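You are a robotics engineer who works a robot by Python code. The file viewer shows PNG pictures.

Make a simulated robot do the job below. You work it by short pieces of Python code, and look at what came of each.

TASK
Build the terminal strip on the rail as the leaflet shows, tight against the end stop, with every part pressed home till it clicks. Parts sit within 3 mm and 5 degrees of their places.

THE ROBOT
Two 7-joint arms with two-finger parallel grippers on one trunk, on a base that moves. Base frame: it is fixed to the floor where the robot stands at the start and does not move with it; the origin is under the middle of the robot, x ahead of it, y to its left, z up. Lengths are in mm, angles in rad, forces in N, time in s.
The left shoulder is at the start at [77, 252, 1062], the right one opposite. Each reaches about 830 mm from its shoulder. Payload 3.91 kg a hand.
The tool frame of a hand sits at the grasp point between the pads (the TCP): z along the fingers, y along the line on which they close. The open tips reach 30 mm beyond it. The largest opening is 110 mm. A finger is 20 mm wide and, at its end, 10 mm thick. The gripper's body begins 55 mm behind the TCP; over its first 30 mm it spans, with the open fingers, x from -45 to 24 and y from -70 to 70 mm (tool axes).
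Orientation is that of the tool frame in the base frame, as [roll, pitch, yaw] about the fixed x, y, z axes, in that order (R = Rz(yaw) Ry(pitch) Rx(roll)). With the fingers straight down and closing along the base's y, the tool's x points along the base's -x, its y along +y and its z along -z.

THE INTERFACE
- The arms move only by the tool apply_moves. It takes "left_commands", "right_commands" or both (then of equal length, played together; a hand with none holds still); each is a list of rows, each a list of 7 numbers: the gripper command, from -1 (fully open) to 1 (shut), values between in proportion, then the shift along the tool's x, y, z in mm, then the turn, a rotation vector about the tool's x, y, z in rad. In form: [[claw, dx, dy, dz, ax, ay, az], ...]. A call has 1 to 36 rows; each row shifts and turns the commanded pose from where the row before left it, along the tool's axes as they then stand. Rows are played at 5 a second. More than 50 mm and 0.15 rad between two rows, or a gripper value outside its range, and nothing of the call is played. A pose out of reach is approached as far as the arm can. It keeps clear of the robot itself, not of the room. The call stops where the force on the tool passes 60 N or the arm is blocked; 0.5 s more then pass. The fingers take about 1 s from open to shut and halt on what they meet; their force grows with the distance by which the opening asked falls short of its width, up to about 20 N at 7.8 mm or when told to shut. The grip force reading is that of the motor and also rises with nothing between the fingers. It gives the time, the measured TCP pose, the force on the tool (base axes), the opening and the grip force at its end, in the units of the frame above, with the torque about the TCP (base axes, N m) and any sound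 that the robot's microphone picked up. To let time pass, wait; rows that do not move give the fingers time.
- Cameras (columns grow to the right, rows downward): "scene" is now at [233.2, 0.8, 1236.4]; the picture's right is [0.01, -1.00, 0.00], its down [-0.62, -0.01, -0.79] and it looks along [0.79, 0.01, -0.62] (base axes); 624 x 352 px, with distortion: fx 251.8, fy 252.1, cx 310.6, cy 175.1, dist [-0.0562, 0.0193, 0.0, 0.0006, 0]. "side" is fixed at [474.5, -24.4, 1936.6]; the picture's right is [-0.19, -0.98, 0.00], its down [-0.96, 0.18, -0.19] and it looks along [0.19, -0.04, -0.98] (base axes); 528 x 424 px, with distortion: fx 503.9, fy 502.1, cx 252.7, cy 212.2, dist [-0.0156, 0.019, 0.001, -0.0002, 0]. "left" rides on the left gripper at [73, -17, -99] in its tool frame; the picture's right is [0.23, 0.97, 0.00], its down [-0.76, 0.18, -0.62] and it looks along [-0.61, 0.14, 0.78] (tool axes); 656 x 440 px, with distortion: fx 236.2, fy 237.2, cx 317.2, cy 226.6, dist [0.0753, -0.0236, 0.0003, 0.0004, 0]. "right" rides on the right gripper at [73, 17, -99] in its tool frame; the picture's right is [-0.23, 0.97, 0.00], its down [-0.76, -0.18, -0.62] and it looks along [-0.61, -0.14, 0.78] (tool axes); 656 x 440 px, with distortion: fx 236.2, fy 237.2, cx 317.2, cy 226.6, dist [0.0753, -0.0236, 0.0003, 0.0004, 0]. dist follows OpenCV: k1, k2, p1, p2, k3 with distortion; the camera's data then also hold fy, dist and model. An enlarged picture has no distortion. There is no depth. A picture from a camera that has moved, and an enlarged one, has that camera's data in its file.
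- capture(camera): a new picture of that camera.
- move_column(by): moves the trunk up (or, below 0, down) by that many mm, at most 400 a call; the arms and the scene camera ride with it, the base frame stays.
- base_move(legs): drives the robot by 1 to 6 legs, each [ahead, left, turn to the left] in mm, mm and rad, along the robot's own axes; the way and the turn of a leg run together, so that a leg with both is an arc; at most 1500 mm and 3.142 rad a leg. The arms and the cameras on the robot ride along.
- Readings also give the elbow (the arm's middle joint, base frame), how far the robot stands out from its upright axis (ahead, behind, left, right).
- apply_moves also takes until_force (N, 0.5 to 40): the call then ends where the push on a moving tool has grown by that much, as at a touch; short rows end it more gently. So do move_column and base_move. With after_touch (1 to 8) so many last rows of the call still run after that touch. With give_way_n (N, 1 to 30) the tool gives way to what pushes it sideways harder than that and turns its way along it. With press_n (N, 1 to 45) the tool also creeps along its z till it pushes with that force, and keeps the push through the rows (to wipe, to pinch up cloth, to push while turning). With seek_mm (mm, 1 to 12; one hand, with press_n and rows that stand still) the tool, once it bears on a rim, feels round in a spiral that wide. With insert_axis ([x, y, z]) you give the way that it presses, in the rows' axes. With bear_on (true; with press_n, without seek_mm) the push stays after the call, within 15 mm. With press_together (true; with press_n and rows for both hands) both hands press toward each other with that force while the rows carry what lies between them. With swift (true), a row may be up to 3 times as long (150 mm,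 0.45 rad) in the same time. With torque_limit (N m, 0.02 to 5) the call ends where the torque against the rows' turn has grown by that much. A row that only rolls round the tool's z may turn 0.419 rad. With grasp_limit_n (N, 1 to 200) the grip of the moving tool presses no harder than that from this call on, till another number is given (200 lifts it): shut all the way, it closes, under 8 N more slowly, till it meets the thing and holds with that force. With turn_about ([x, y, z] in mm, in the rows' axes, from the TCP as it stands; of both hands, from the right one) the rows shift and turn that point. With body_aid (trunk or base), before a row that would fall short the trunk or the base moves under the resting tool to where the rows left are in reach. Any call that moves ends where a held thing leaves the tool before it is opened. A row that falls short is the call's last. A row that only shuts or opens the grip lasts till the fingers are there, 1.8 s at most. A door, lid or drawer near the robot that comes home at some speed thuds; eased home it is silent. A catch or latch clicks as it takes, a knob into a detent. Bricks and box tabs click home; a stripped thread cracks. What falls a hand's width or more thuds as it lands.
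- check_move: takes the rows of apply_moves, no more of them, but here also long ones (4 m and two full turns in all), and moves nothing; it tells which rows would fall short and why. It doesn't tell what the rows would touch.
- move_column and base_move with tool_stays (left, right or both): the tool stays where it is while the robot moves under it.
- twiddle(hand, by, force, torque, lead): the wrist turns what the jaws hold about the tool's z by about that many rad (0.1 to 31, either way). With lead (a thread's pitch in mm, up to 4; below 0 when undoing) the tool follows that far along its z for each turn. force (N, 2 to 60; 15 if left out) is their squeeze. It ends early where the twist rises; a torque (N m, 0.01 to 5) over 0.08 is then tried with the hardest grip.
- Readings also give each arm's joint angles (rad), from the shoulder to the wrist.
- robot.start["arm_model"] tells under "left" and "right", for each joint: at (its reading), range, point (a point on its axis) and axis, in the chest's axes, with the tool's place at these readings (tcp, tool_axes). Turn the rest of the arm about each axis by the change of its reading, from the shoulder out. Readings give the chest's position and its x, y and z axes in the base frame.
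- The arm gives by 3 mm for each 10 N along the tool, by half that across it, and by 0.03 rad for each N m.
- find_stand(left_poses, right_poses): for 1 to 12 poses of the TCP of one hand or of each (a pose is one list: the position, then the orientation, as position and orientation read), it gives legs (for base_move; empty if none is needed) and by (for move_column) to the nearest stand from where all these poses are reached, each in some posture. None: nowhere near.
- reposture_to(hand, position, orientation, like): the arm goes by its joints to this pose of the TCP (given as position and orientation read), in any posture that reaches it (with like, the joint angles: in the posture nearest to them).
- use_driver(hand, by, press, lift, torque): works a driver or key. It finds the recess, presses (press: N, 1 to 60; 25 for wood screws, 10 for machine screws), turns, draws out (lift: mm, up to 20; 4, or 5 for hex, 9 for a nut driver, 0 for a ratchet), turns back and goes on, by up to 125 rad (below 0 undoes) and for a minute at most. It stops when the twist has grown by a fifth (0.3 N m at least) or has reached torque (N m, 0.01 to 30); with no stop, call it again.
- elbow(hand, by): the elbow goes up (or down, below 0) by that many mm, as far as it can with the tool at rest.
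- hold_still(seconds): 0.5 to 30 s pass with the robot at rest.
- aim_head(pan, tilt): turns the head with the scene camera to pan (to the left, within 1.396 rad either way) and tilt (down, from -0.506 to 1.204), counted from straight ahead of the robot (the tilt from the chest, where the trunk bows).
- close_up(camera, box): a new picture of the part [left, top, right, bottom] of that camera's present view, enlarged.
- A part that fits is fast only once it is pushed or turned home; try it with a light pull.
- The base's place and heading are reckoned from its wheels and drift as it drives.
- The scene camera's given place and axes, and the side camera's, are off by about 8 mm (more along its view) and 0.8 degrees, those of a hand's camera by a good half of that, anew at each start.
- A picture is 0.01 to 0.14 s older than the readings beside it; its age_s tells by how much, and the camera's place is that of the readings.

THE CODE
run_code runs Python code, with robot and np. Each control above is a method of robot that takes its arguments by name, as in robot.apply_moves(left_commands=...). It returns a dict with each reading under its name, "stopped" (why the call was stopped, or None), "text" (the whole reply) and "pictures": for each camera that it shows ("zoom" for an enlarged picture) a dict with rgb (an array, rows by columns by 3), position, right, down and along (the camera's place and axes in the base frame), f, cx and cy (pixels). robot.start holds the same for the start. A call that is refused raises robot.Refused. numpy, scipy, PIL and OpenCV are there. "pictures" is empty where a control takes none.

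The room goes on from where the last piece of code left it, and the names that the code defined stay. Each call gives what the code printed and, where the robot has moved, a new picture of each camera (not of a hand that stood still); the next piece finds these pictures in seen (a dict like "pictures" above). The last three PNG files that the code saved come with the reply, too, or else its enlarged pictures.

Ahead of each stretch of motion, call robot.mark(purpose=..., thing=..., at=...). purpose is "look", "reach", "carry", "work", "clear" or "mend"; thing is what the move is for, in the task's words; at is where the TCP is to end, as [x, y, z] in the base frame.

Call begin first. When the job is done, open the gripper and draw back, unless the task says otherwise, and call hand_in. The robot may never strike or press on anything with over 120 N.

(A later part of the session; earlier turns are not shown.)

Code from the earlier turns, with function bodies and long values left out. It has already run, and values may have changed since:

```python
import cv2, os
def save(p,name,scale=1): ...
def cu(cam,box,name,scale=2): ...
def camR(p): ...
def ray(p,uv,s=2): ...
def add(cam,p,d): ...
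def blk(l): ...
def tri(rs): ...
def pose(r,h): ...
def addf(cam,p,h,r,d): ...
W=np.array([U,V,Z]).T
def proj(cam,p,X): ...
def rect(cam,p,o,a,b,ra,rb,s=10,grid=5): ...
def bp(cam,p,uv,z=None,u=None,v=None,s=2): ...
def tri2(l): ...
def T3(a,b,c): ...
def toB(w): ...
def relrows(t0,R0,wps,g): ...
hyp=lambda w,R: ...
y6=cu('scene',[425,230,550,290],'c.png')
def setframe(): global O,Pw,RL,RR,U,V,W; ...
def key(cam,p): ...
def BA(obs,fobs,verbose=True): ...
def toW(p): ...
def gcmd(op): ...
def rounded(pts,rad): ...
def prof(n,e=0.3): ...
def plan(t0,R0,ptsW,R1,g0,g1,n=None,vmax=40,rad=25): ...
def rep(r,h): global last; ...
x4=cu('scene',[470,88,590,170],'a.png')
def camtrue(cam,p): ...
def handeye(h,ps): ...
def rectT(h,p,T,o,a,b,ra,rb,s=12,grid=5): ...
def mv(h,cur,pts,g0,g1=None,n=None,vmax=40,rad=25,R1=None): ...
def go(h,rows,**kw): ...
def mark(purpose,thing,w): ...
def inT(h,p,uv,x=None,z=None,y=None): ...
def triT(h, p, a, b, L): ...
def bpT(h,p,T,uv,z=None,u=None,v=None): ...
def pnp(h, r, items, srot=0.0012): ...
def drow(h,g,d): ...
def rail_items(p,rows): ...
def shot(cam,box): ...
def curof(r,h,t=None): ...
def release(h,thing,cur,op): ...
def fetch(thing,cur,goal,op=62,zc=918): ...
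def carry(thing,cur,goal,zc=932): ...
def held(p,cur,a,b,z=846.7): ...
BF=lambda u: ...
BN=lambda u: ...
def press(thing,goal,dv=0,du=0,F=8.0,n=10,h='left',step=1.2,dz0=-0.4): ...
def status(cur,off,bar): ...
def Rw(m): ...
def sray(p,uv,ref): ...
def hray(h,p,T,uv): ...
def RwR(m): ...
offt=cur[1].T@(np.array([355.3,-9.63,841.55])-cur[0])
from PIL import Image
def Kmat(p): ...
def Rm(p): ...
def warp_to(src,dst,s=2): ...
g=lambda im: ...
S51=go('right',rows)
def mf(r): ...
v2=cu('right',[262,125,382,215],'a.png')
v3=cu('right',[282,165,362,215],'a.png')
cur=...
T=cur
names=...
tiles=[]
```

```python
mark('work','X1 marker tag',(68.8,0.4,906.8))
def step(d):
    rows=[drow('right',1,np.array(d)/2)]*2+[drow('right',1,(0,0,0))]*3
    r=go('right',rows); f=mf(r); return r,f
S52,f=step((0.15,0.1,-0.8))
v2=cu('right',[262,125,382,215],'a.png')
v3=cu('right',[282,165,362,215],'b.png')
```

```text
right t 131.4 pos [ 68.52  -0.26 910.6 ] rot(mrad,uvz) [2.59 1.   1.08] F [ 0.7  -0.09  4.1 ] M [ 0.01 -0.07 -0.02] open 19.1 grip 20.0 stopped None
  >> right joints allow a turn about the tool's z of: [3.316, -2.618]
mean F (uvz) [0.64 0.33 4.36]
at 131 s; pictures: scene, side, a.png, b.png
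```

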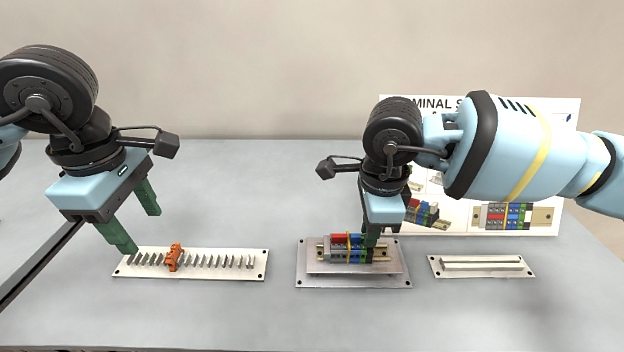

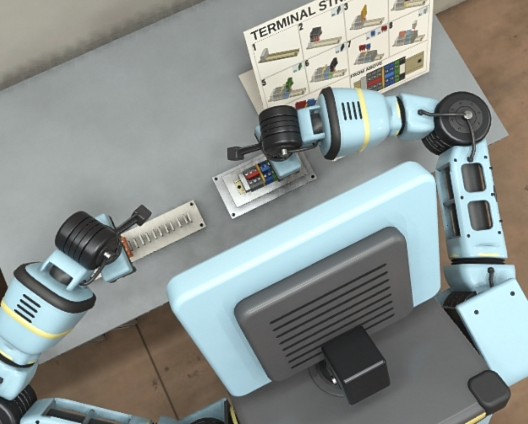

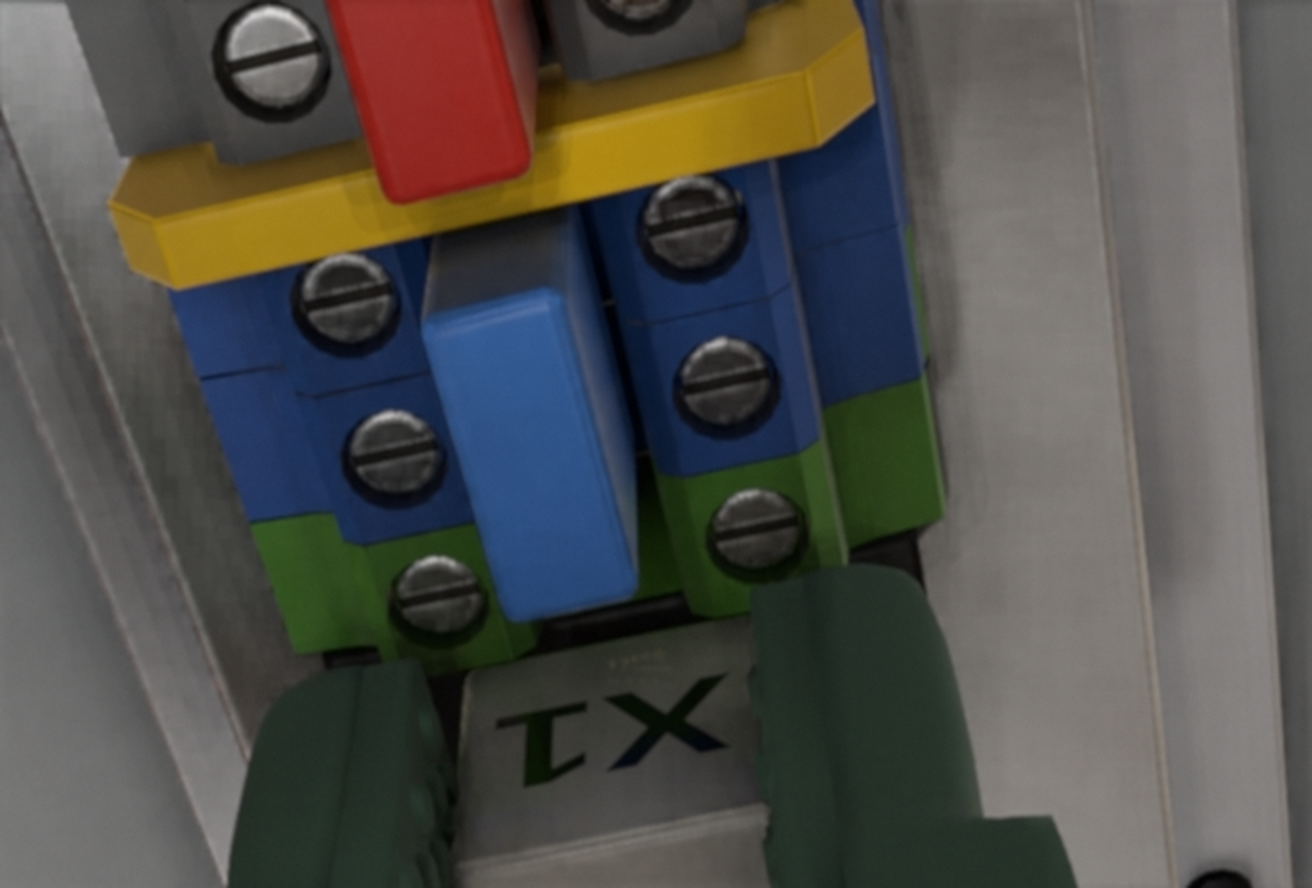

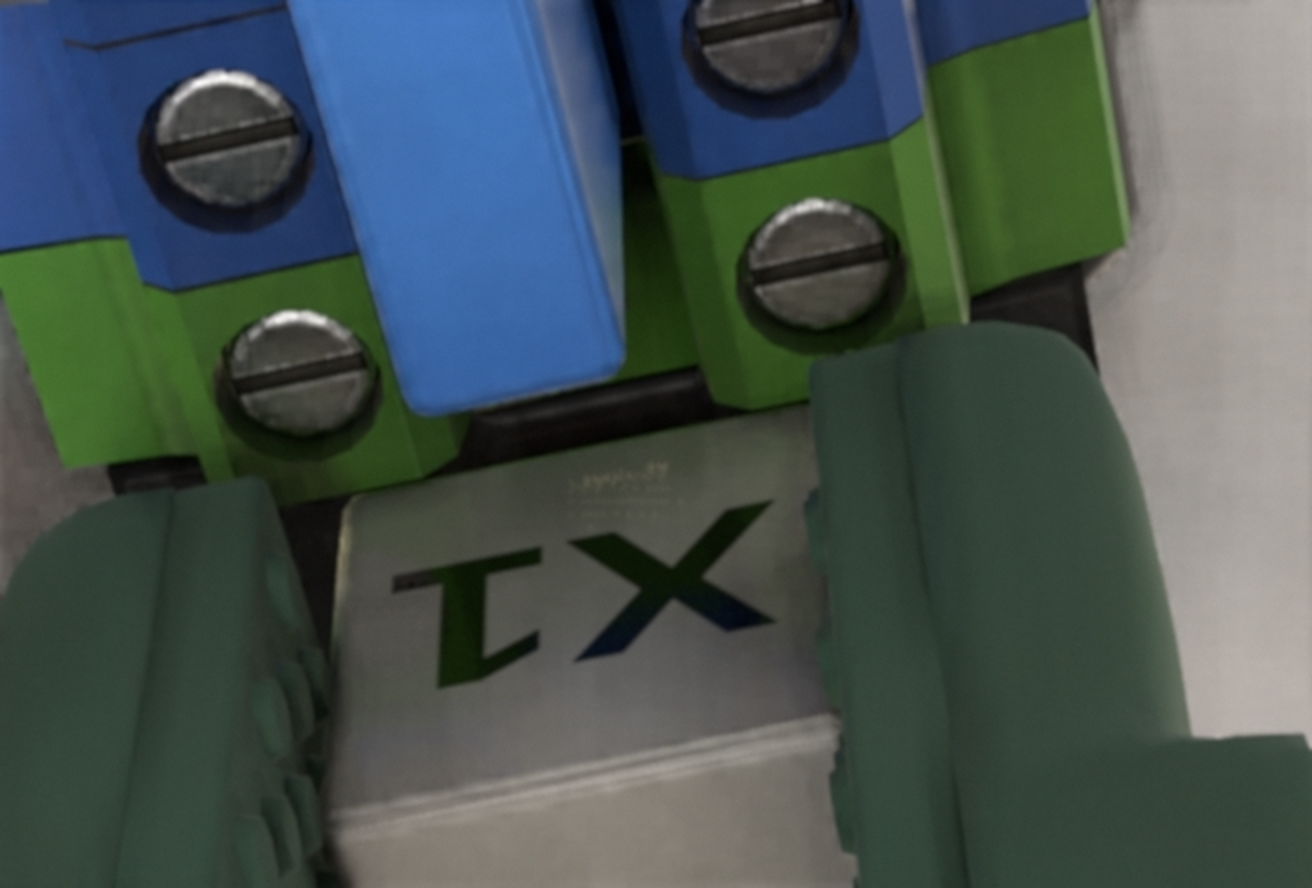

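```python
S53,f=step((0.0,0.0,-1.6))
print(S53['text'][-300:])
v2=cu('right',[262,125,382,215],'a.png')
v3=cu('right',[282,165,362,215],'b.png')
```

```text
right t 132.5 pos [ 66.69   0.24 909.4 ] rot(mrad,uvz) [ 0.59 -5.    0.08] F [ 2.28 -1.14  6.3 ] M [-0.03 -0.12 -0.01] open 19.1 grip 19.8 stopped None
  >> right joints allow a turn about the tool's z of: [3.316, -2.618]
mean F (uvz) [ 2.59 -0.77  6.15]
2.618]
trunk travel left (down, up): [-344.0, 171.0]
robot x, y, heading: [248.9, -166.2, 0.262]
stands out: [563.0, 308.0, 581.0, 437.0]
chest position: [303.7, -151.8, 1089.3]
chest axes: [[0.8265, 0.223, -0.5169], [-0.2604, 0.9655, 0.0002], [0.4991, 0.1345, 0.8561]]
head pan, tilt: [0.009, 0.667]
at 133 s; pictures: scene, side, a.png, b.png
```

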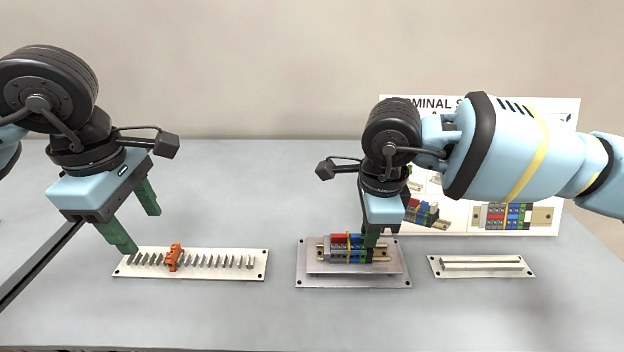

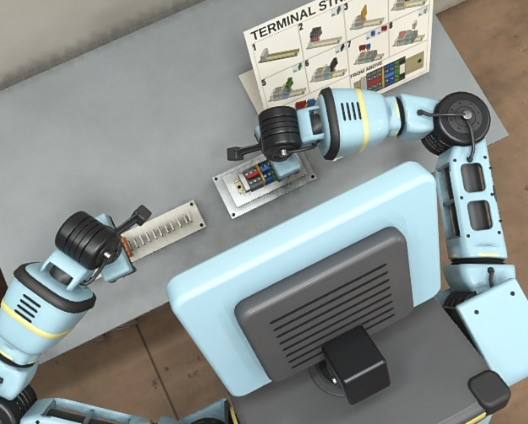

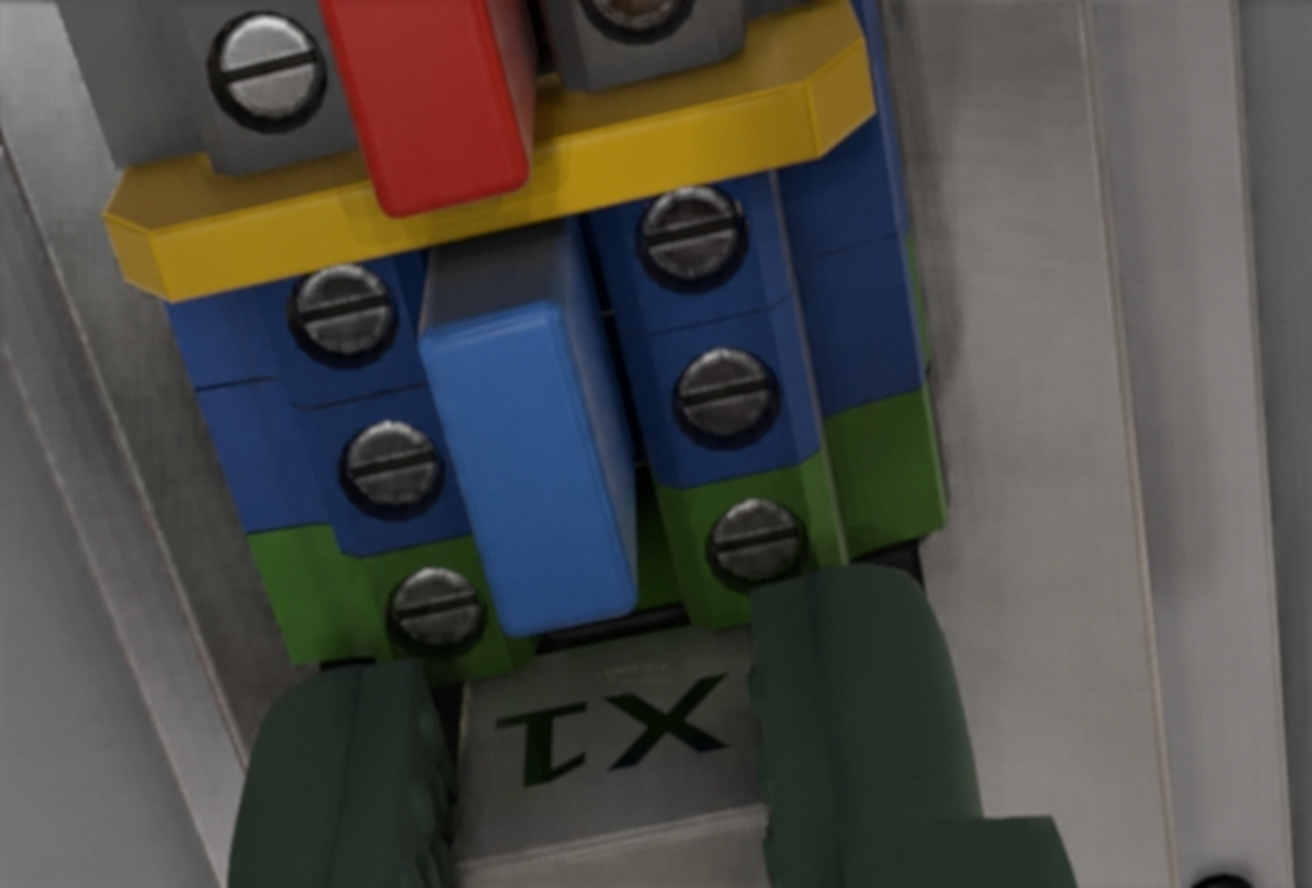

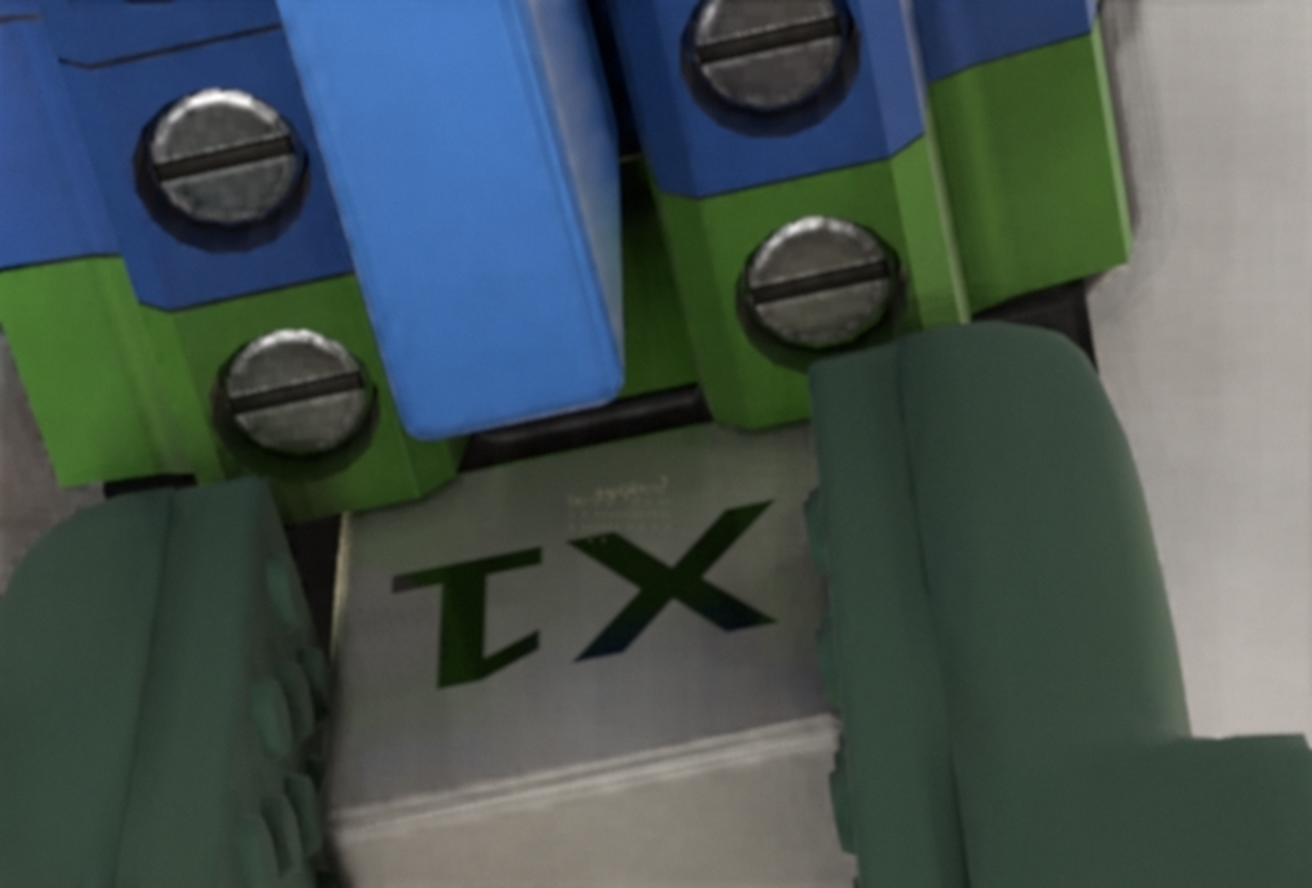

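```python
cur=pnp('right',S53,[(v2,BN(40.5),(342,311)),(v2,BF(40.5),(692,233)),(v2,BN(61),(435,607)),(v2,BF(61),(757,539)),(v2,BN(50.75),(391,464)),(v2,BF(50.75),(726,392)),(v2,BN(26.2),(267,67))])
print('tag centre top/pin',cur[0]+cur[1]@offt,cur[0]+cur[1]@(offt+np.array([0,0,34.9])))
for k in ['S49','S50','S51','S52','S53']: print(k,globals()[k]['right_joint angles'],globals()[k]['chest position'],globals()[k]['right_elbow'])
s4=cu('scene',[355,245,385,268],'c.png')
```

```text
TCP [ 68.68  -0.41 910.48] vs reading [ 2.   -0.65  1.08] rot [ 0.56 -5.25  0.18] res mm [ 0.07 -0.11 -0.13 -0.18  0.12  0.1  -0.05  0.16  0.06  0.07 -0.1   0.03  0.02 -0.02]
tag centre top/pin [ 71.28  -0.41 893.08] [ 71.47  -0.4  858.18]
S49 [2.152, 0.478, -1.555, 1.737, -1.532, 1.595, -0.312] [304.0, -151.5, 1089.2] [717.8, -434.2, 1091.3]
S50 [2.152, 0.468, -1.555, 1.723, -1.532, 1.6, -0.316] [304.0, -151.8, 1089.2] [715.1, -428.3, 1089.6]
S51 [2.15, 0.473, -1.555, 1.73, -1.534, 1.597, -0.316] [303.7, -151.6, 1089.3] [719.0, -430.0, 1090.6]
S52 [2.15, 0.473, -1.555, 1.73, -1.534, 1.597, -0.316] [303.7, -151.6, 1089.3] [719.0, -430.0, 1090.6]
S53 [2.149, 0.469, -1.557, 1.728, -1.538, 1.597, -0.314] [303.7, -151.8, 1089.3] [717.1, -431.3, 1090.9]
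at 133 s; pictures: c.png
```

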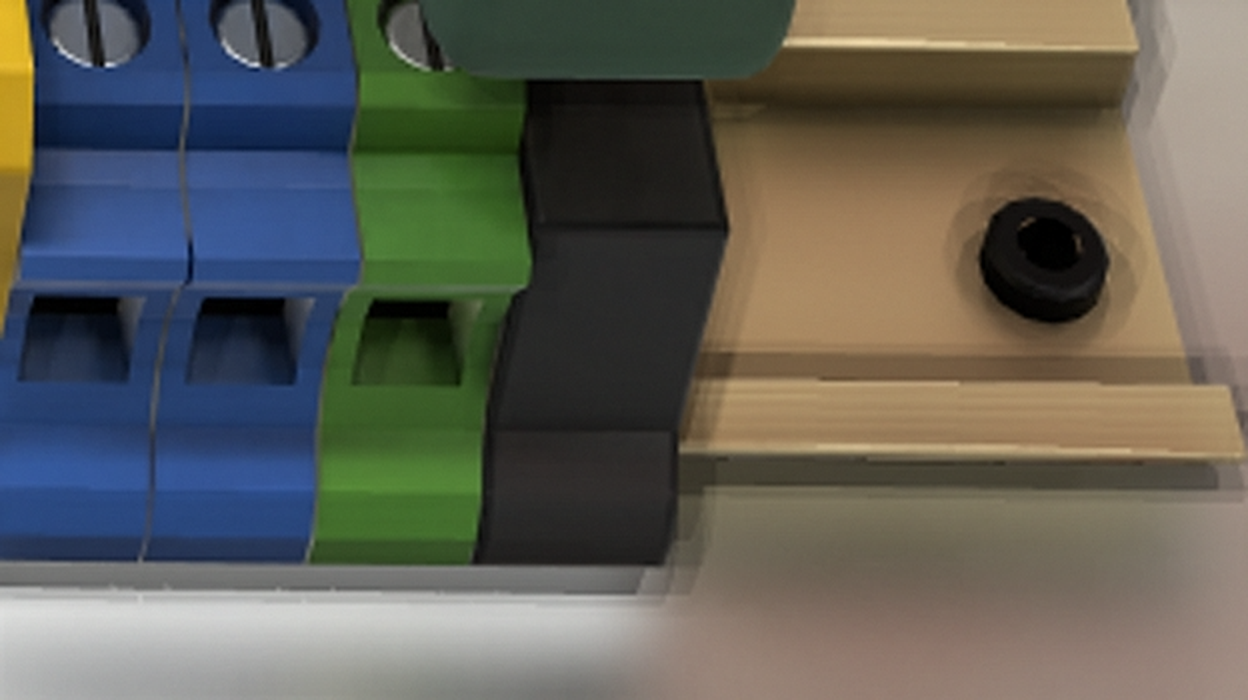

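```python
rows=[drow('right',1,(0.45,-0.1,-0.4)),drow('right',1,(0.15,0,-0.55)),drow('right',1,(0,0,-0.55)),drow('right',1,(0,0,-0.5))]+[drow('right',1,(0,0,0))]*3
S54=go('right',rows); f=mf(S54)
v2=cu('right',[262,125,382,215],'a.png')
s4=cu('scene',[355,245,385,268],'c.png')
```

```text
right t 134.0 pos [ 69.1   -0.42 909.  ] rot(mrad,uvz) [ 3.59 -0.99  3.08] F [ 0.96 -0.67  5.2 ] M [-0.04 -0.05  0.  ] open 19.1 grip 19.9 stopped None
  >> right joints allow a turn about the tool's z of: [3.316, -2.618]
  >> heard: snap
mean F (uvz) [ 0.66 -0.53  6.03]
at 134 s; pictures: scene, side, a.png, c.png
```

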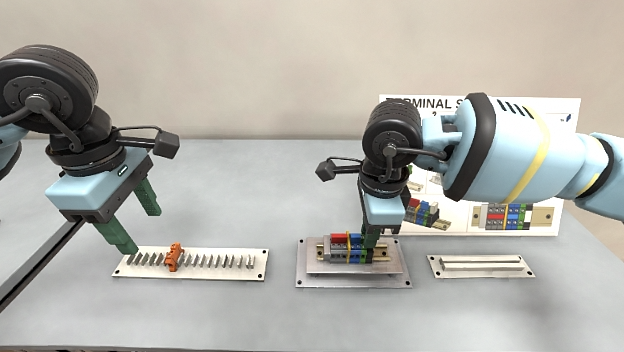

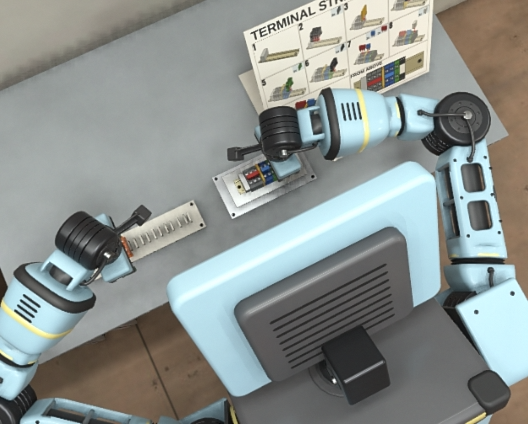

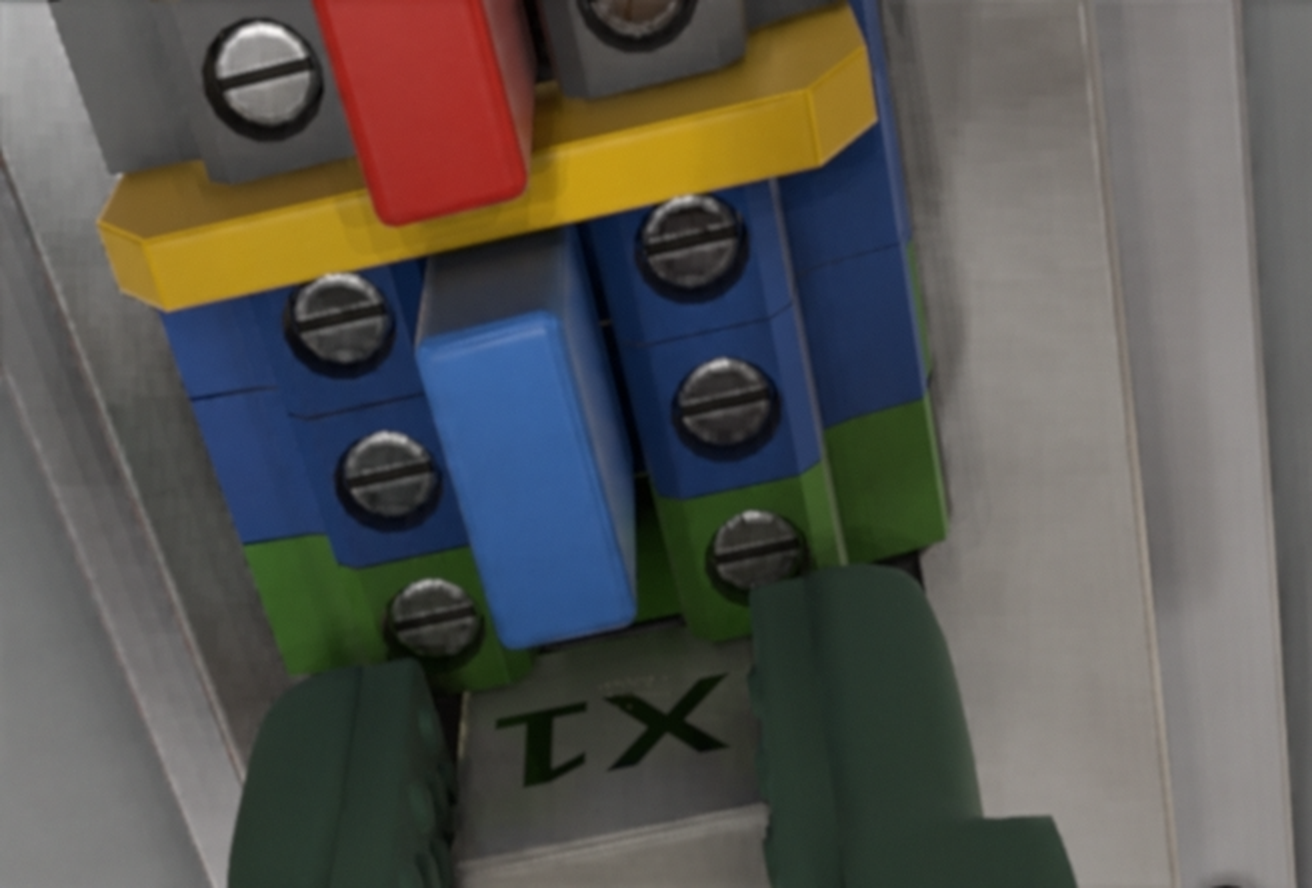

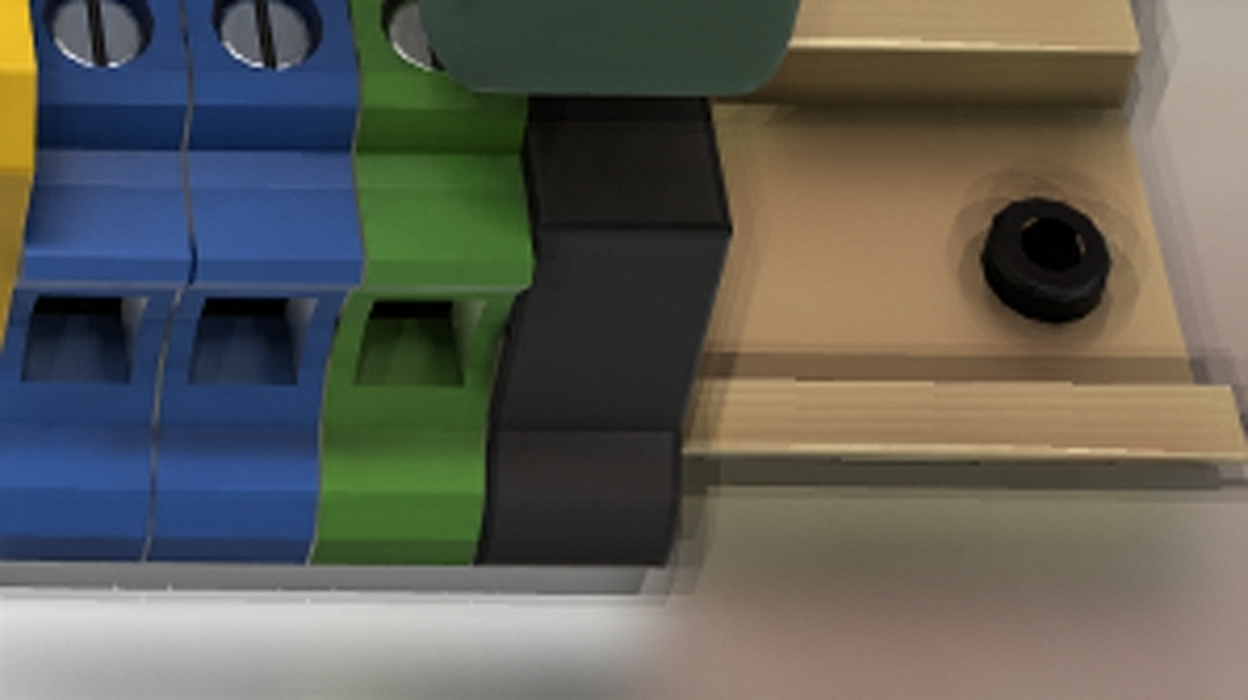

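```python
cur=pnp('right',S54,[(v2,BN(40.5),(339,320)),(v2,BF(40.5),(692,241)),(v2,BN(61),(434,618)),(v2,BF(61),(757,550)),(v2,BN(50.75),(388,475)),(v2,BF(50.75),(726,403)),(v2,BN(26.2),(263,74))])
print('tag centre top/pin',cur[0]+cur[1]@offt,cur[0]+cur[1]@(offt+np.array([0,0,34.9])))
v3=cu('right',[282,165,362,215],'b.png')
```

```text
TCP [ 68.88  -0.42 908.93] vs reading [-0.22 -0.01 -0.07] rot [ 3.62 -1.18  2.92] res mm [ 0.08 -0.12 -0.11 -0.13  0.01  0.11 -0.05  0.18  0.08  0.02 -0.09 -0.02  0.08 -0.04]
tag centre top/pin [ 71.4   -0.37 891.53] [ 71.45  -0.24 856.63]
at 134 s; pictures: b.png
```

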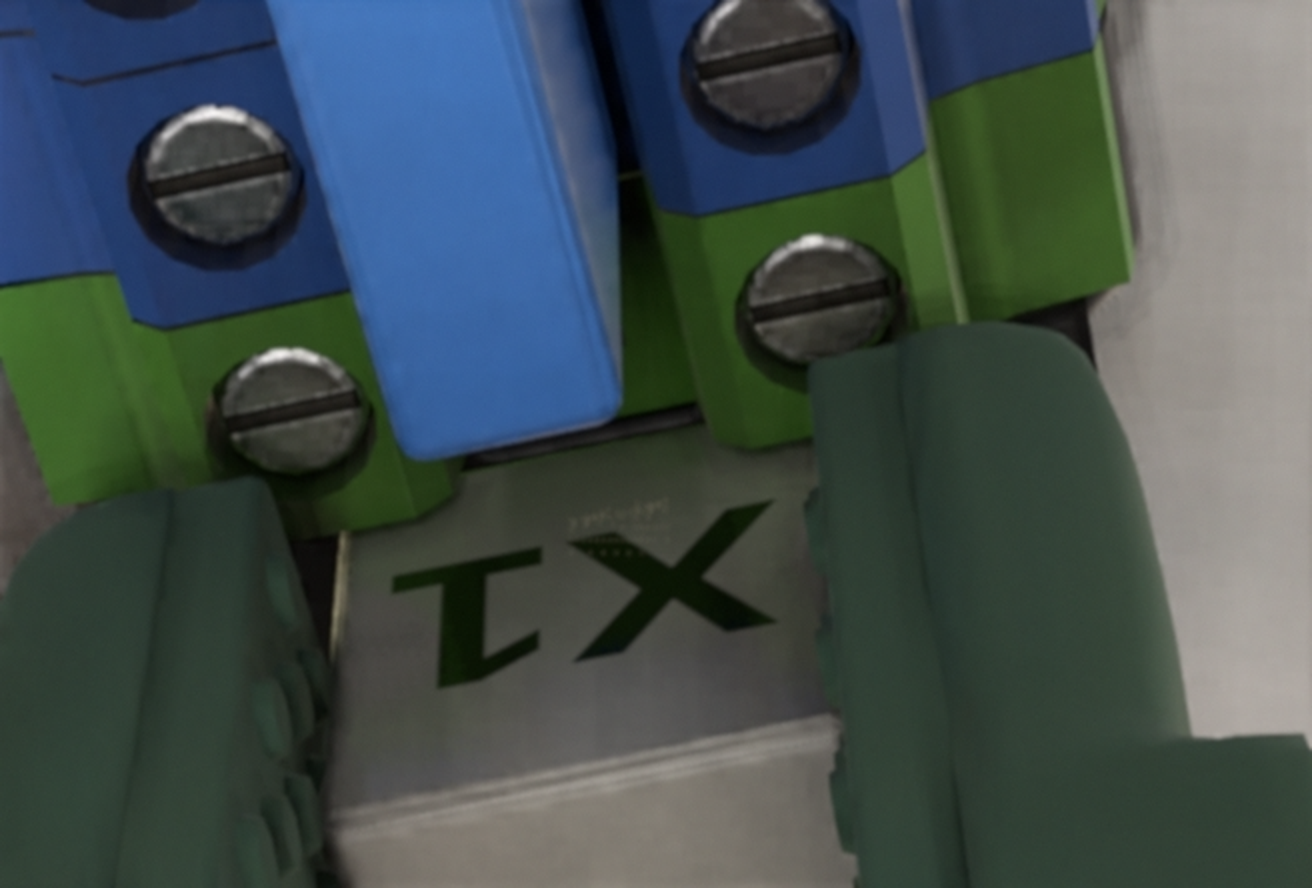

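```python
mark('clear','X1 marker tag',(230,-60,1000))
rows=[[gcmd(40),0,0,0,0,0,0]]+mv('right',cur,[(68.9,-0.4,975),(230,-60,1000)],gcmd(40),gcmd(40),rad=25,vmax=35,R1=W@cur[1])
print(np.round(np.array(rows),2))
S55=go('right',rows)
s1=cu('scene',[318,215,392,270],'c.png')
d1=cu('side',[225,145,315,210],'d.png')
```

```text
[[  0.27   0.     0.     0.     0.     0.     0.  ]
 [  0.27  -0.01   0.04  -9.37   0.     0.     0.  ]
 [  0.27  -0.04   0.1  -25.03   0.     0.     0.  ]
 [  0.27  -9.1   -3.26 -29.52   0.     0.     0.  ]
 [  0.27 -29.31 -10.91  -8.11   0.     0.     0.  ]
 [  0.27 -30.3  -11.29  -4.71   0.     0.     0.  ]
 [  0.27 -30.3  -11.29  -4.71   0.     0.     0.  ]
 [  0.27 -30.09 -11.21  -4.68   0.     0.     0.  ]
 [  0.27 -23.21  -8.65  -3.61   0.     0.     0.  ]
 [  0.27  -8.69  -3.24  -1.35   0.     0.     0.  ]]
right t 137.1 pos [230.04 -60.72 999.6 ] rot(mrad,uvz) [1.59 1.   5.08] F [ 0.2  -1.19 -0.3 ] M [-0.01  0.   -0.03] open 40.1 grip 0.0 stopped None
  >> right joints allow a turn about the tool's z of: [3.491, -2.443]
at 137 s; pictures: scene, right, side, c.png, d.png
```

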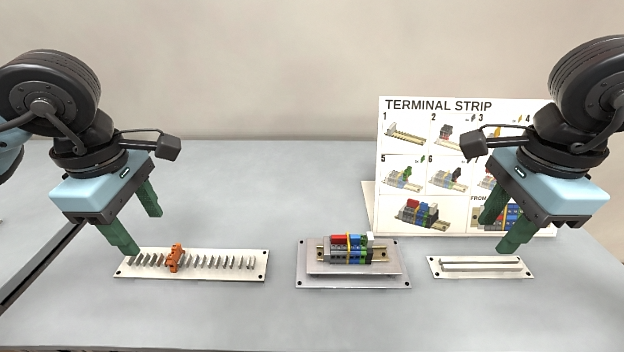

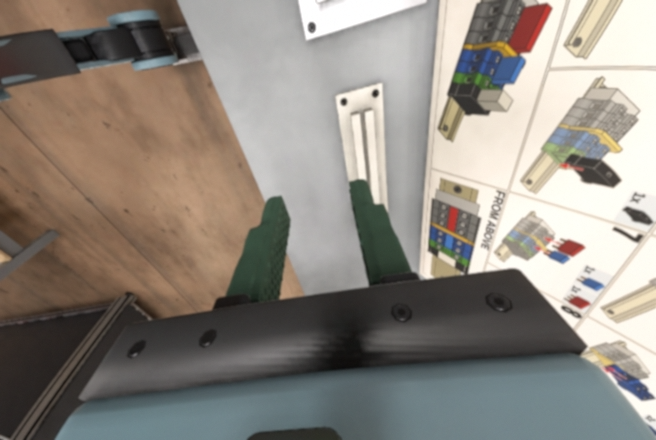

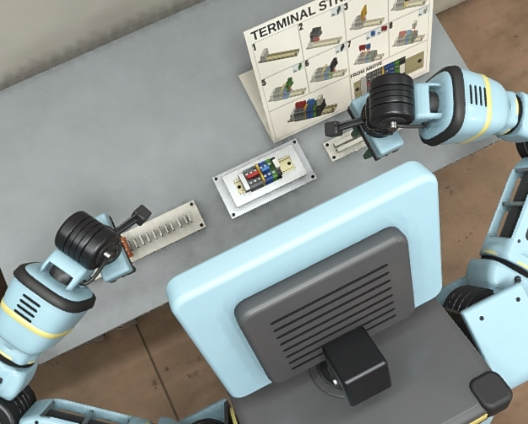

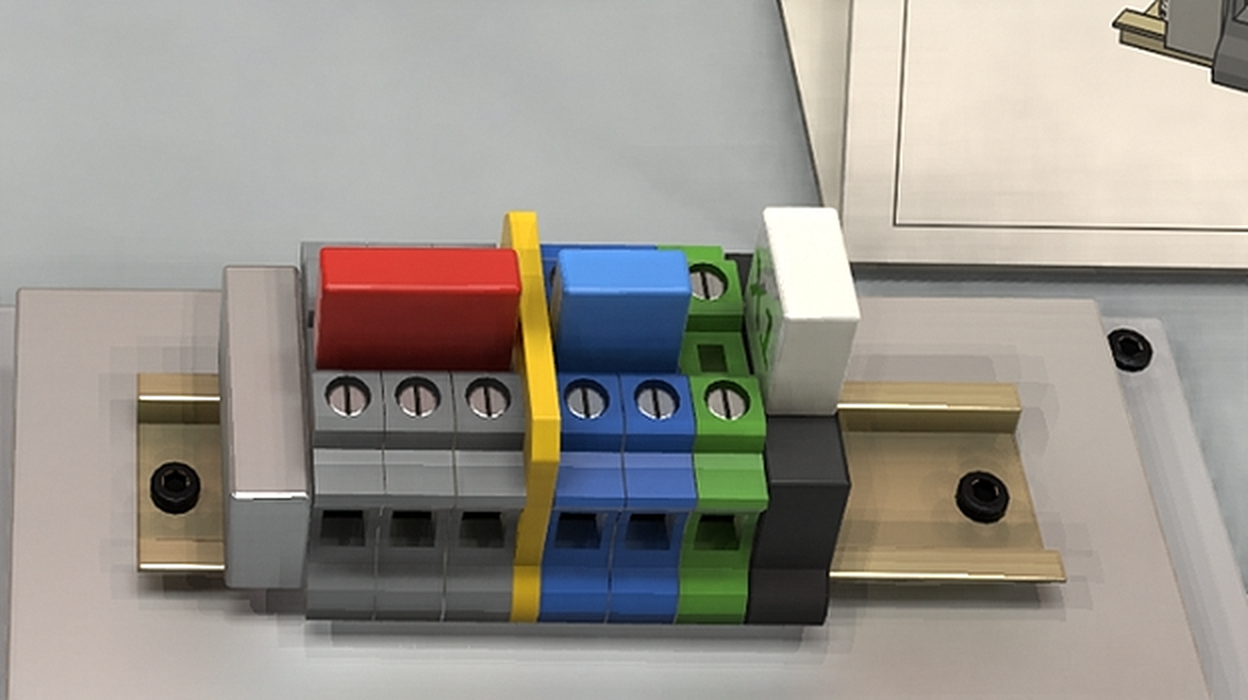

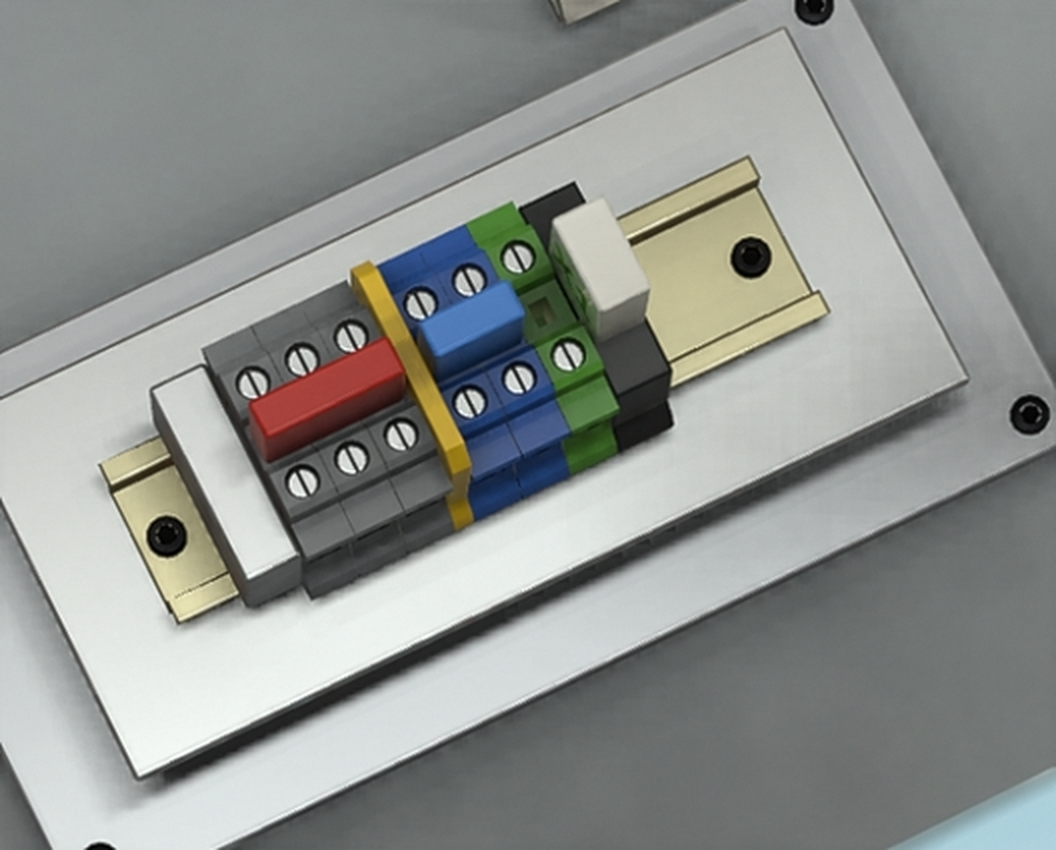

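```python
s7=cu('scene',[350,229,385,252],'a.png')
s8=cu('scene',[325,243,380,268],'b.png')
s9=cu('scene',[105,232,280,290],'c.png')
```

```text
at 137 s; pictures: a.png, b.png, c.png
```

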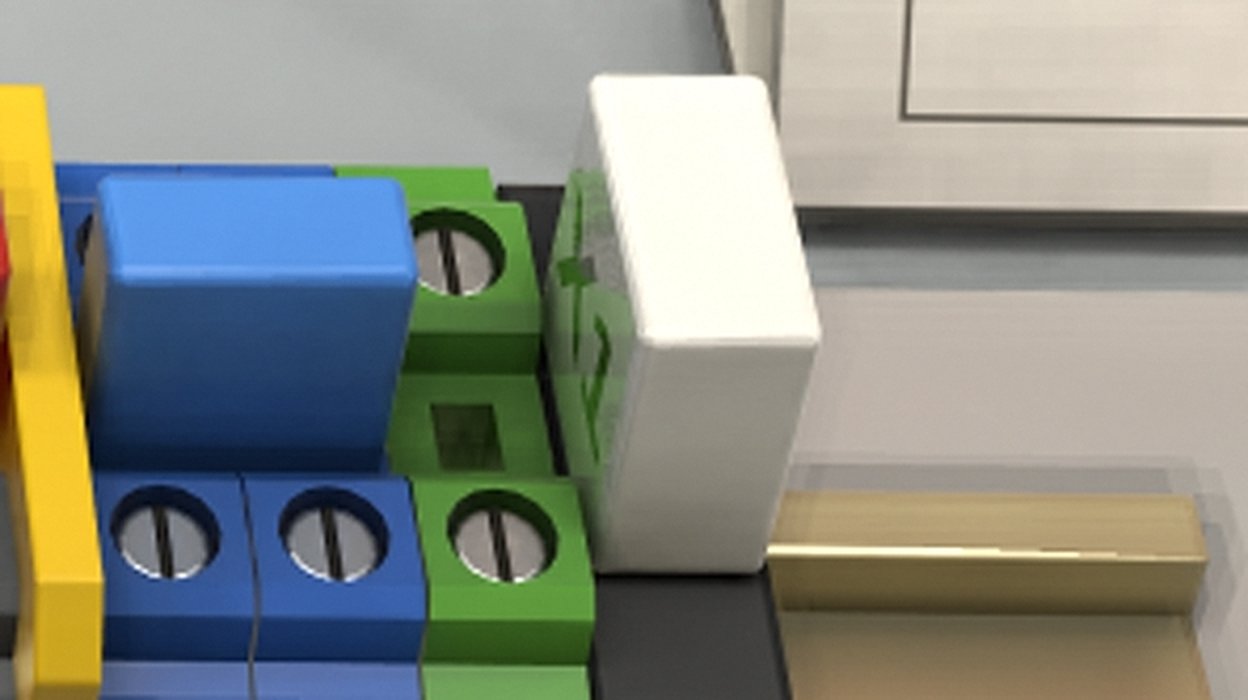

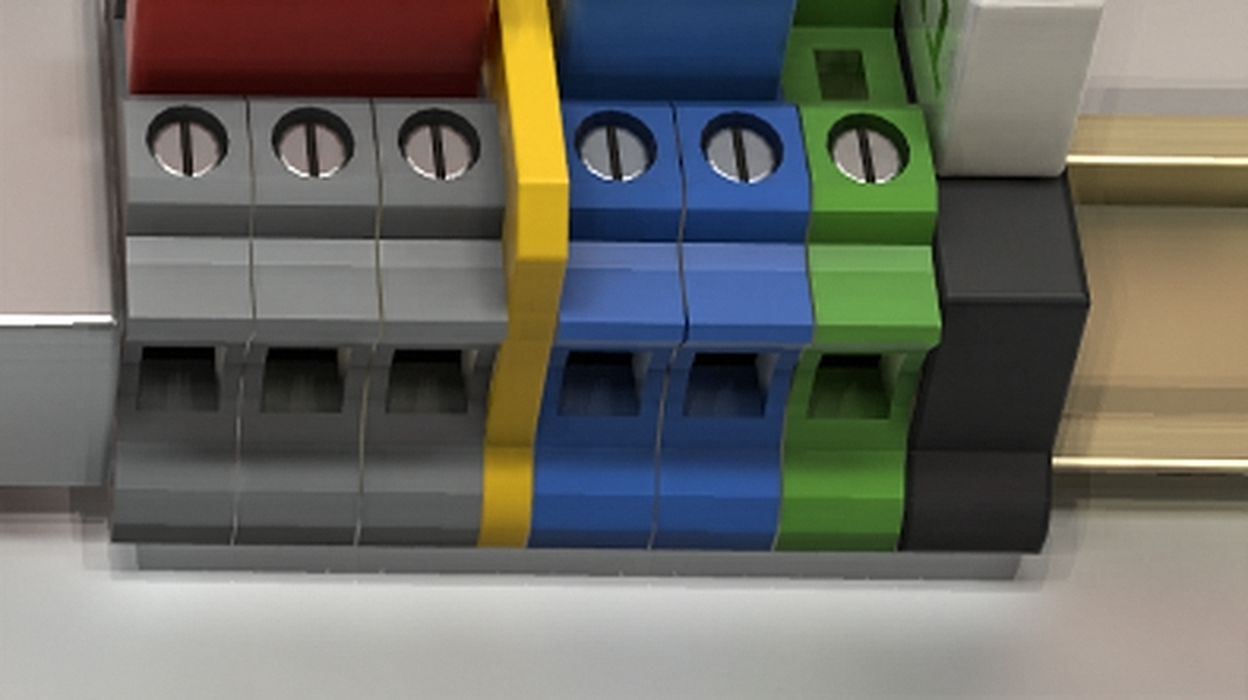

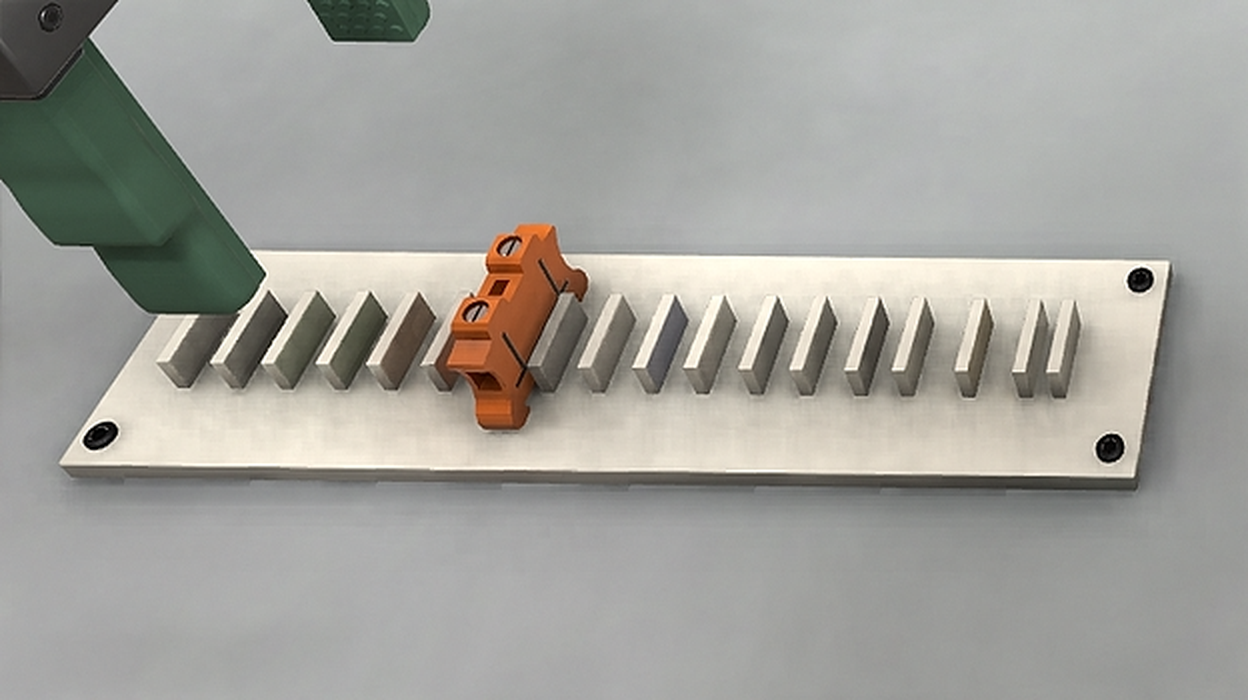

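Request:
hand_in()

```text
Handed in.
```

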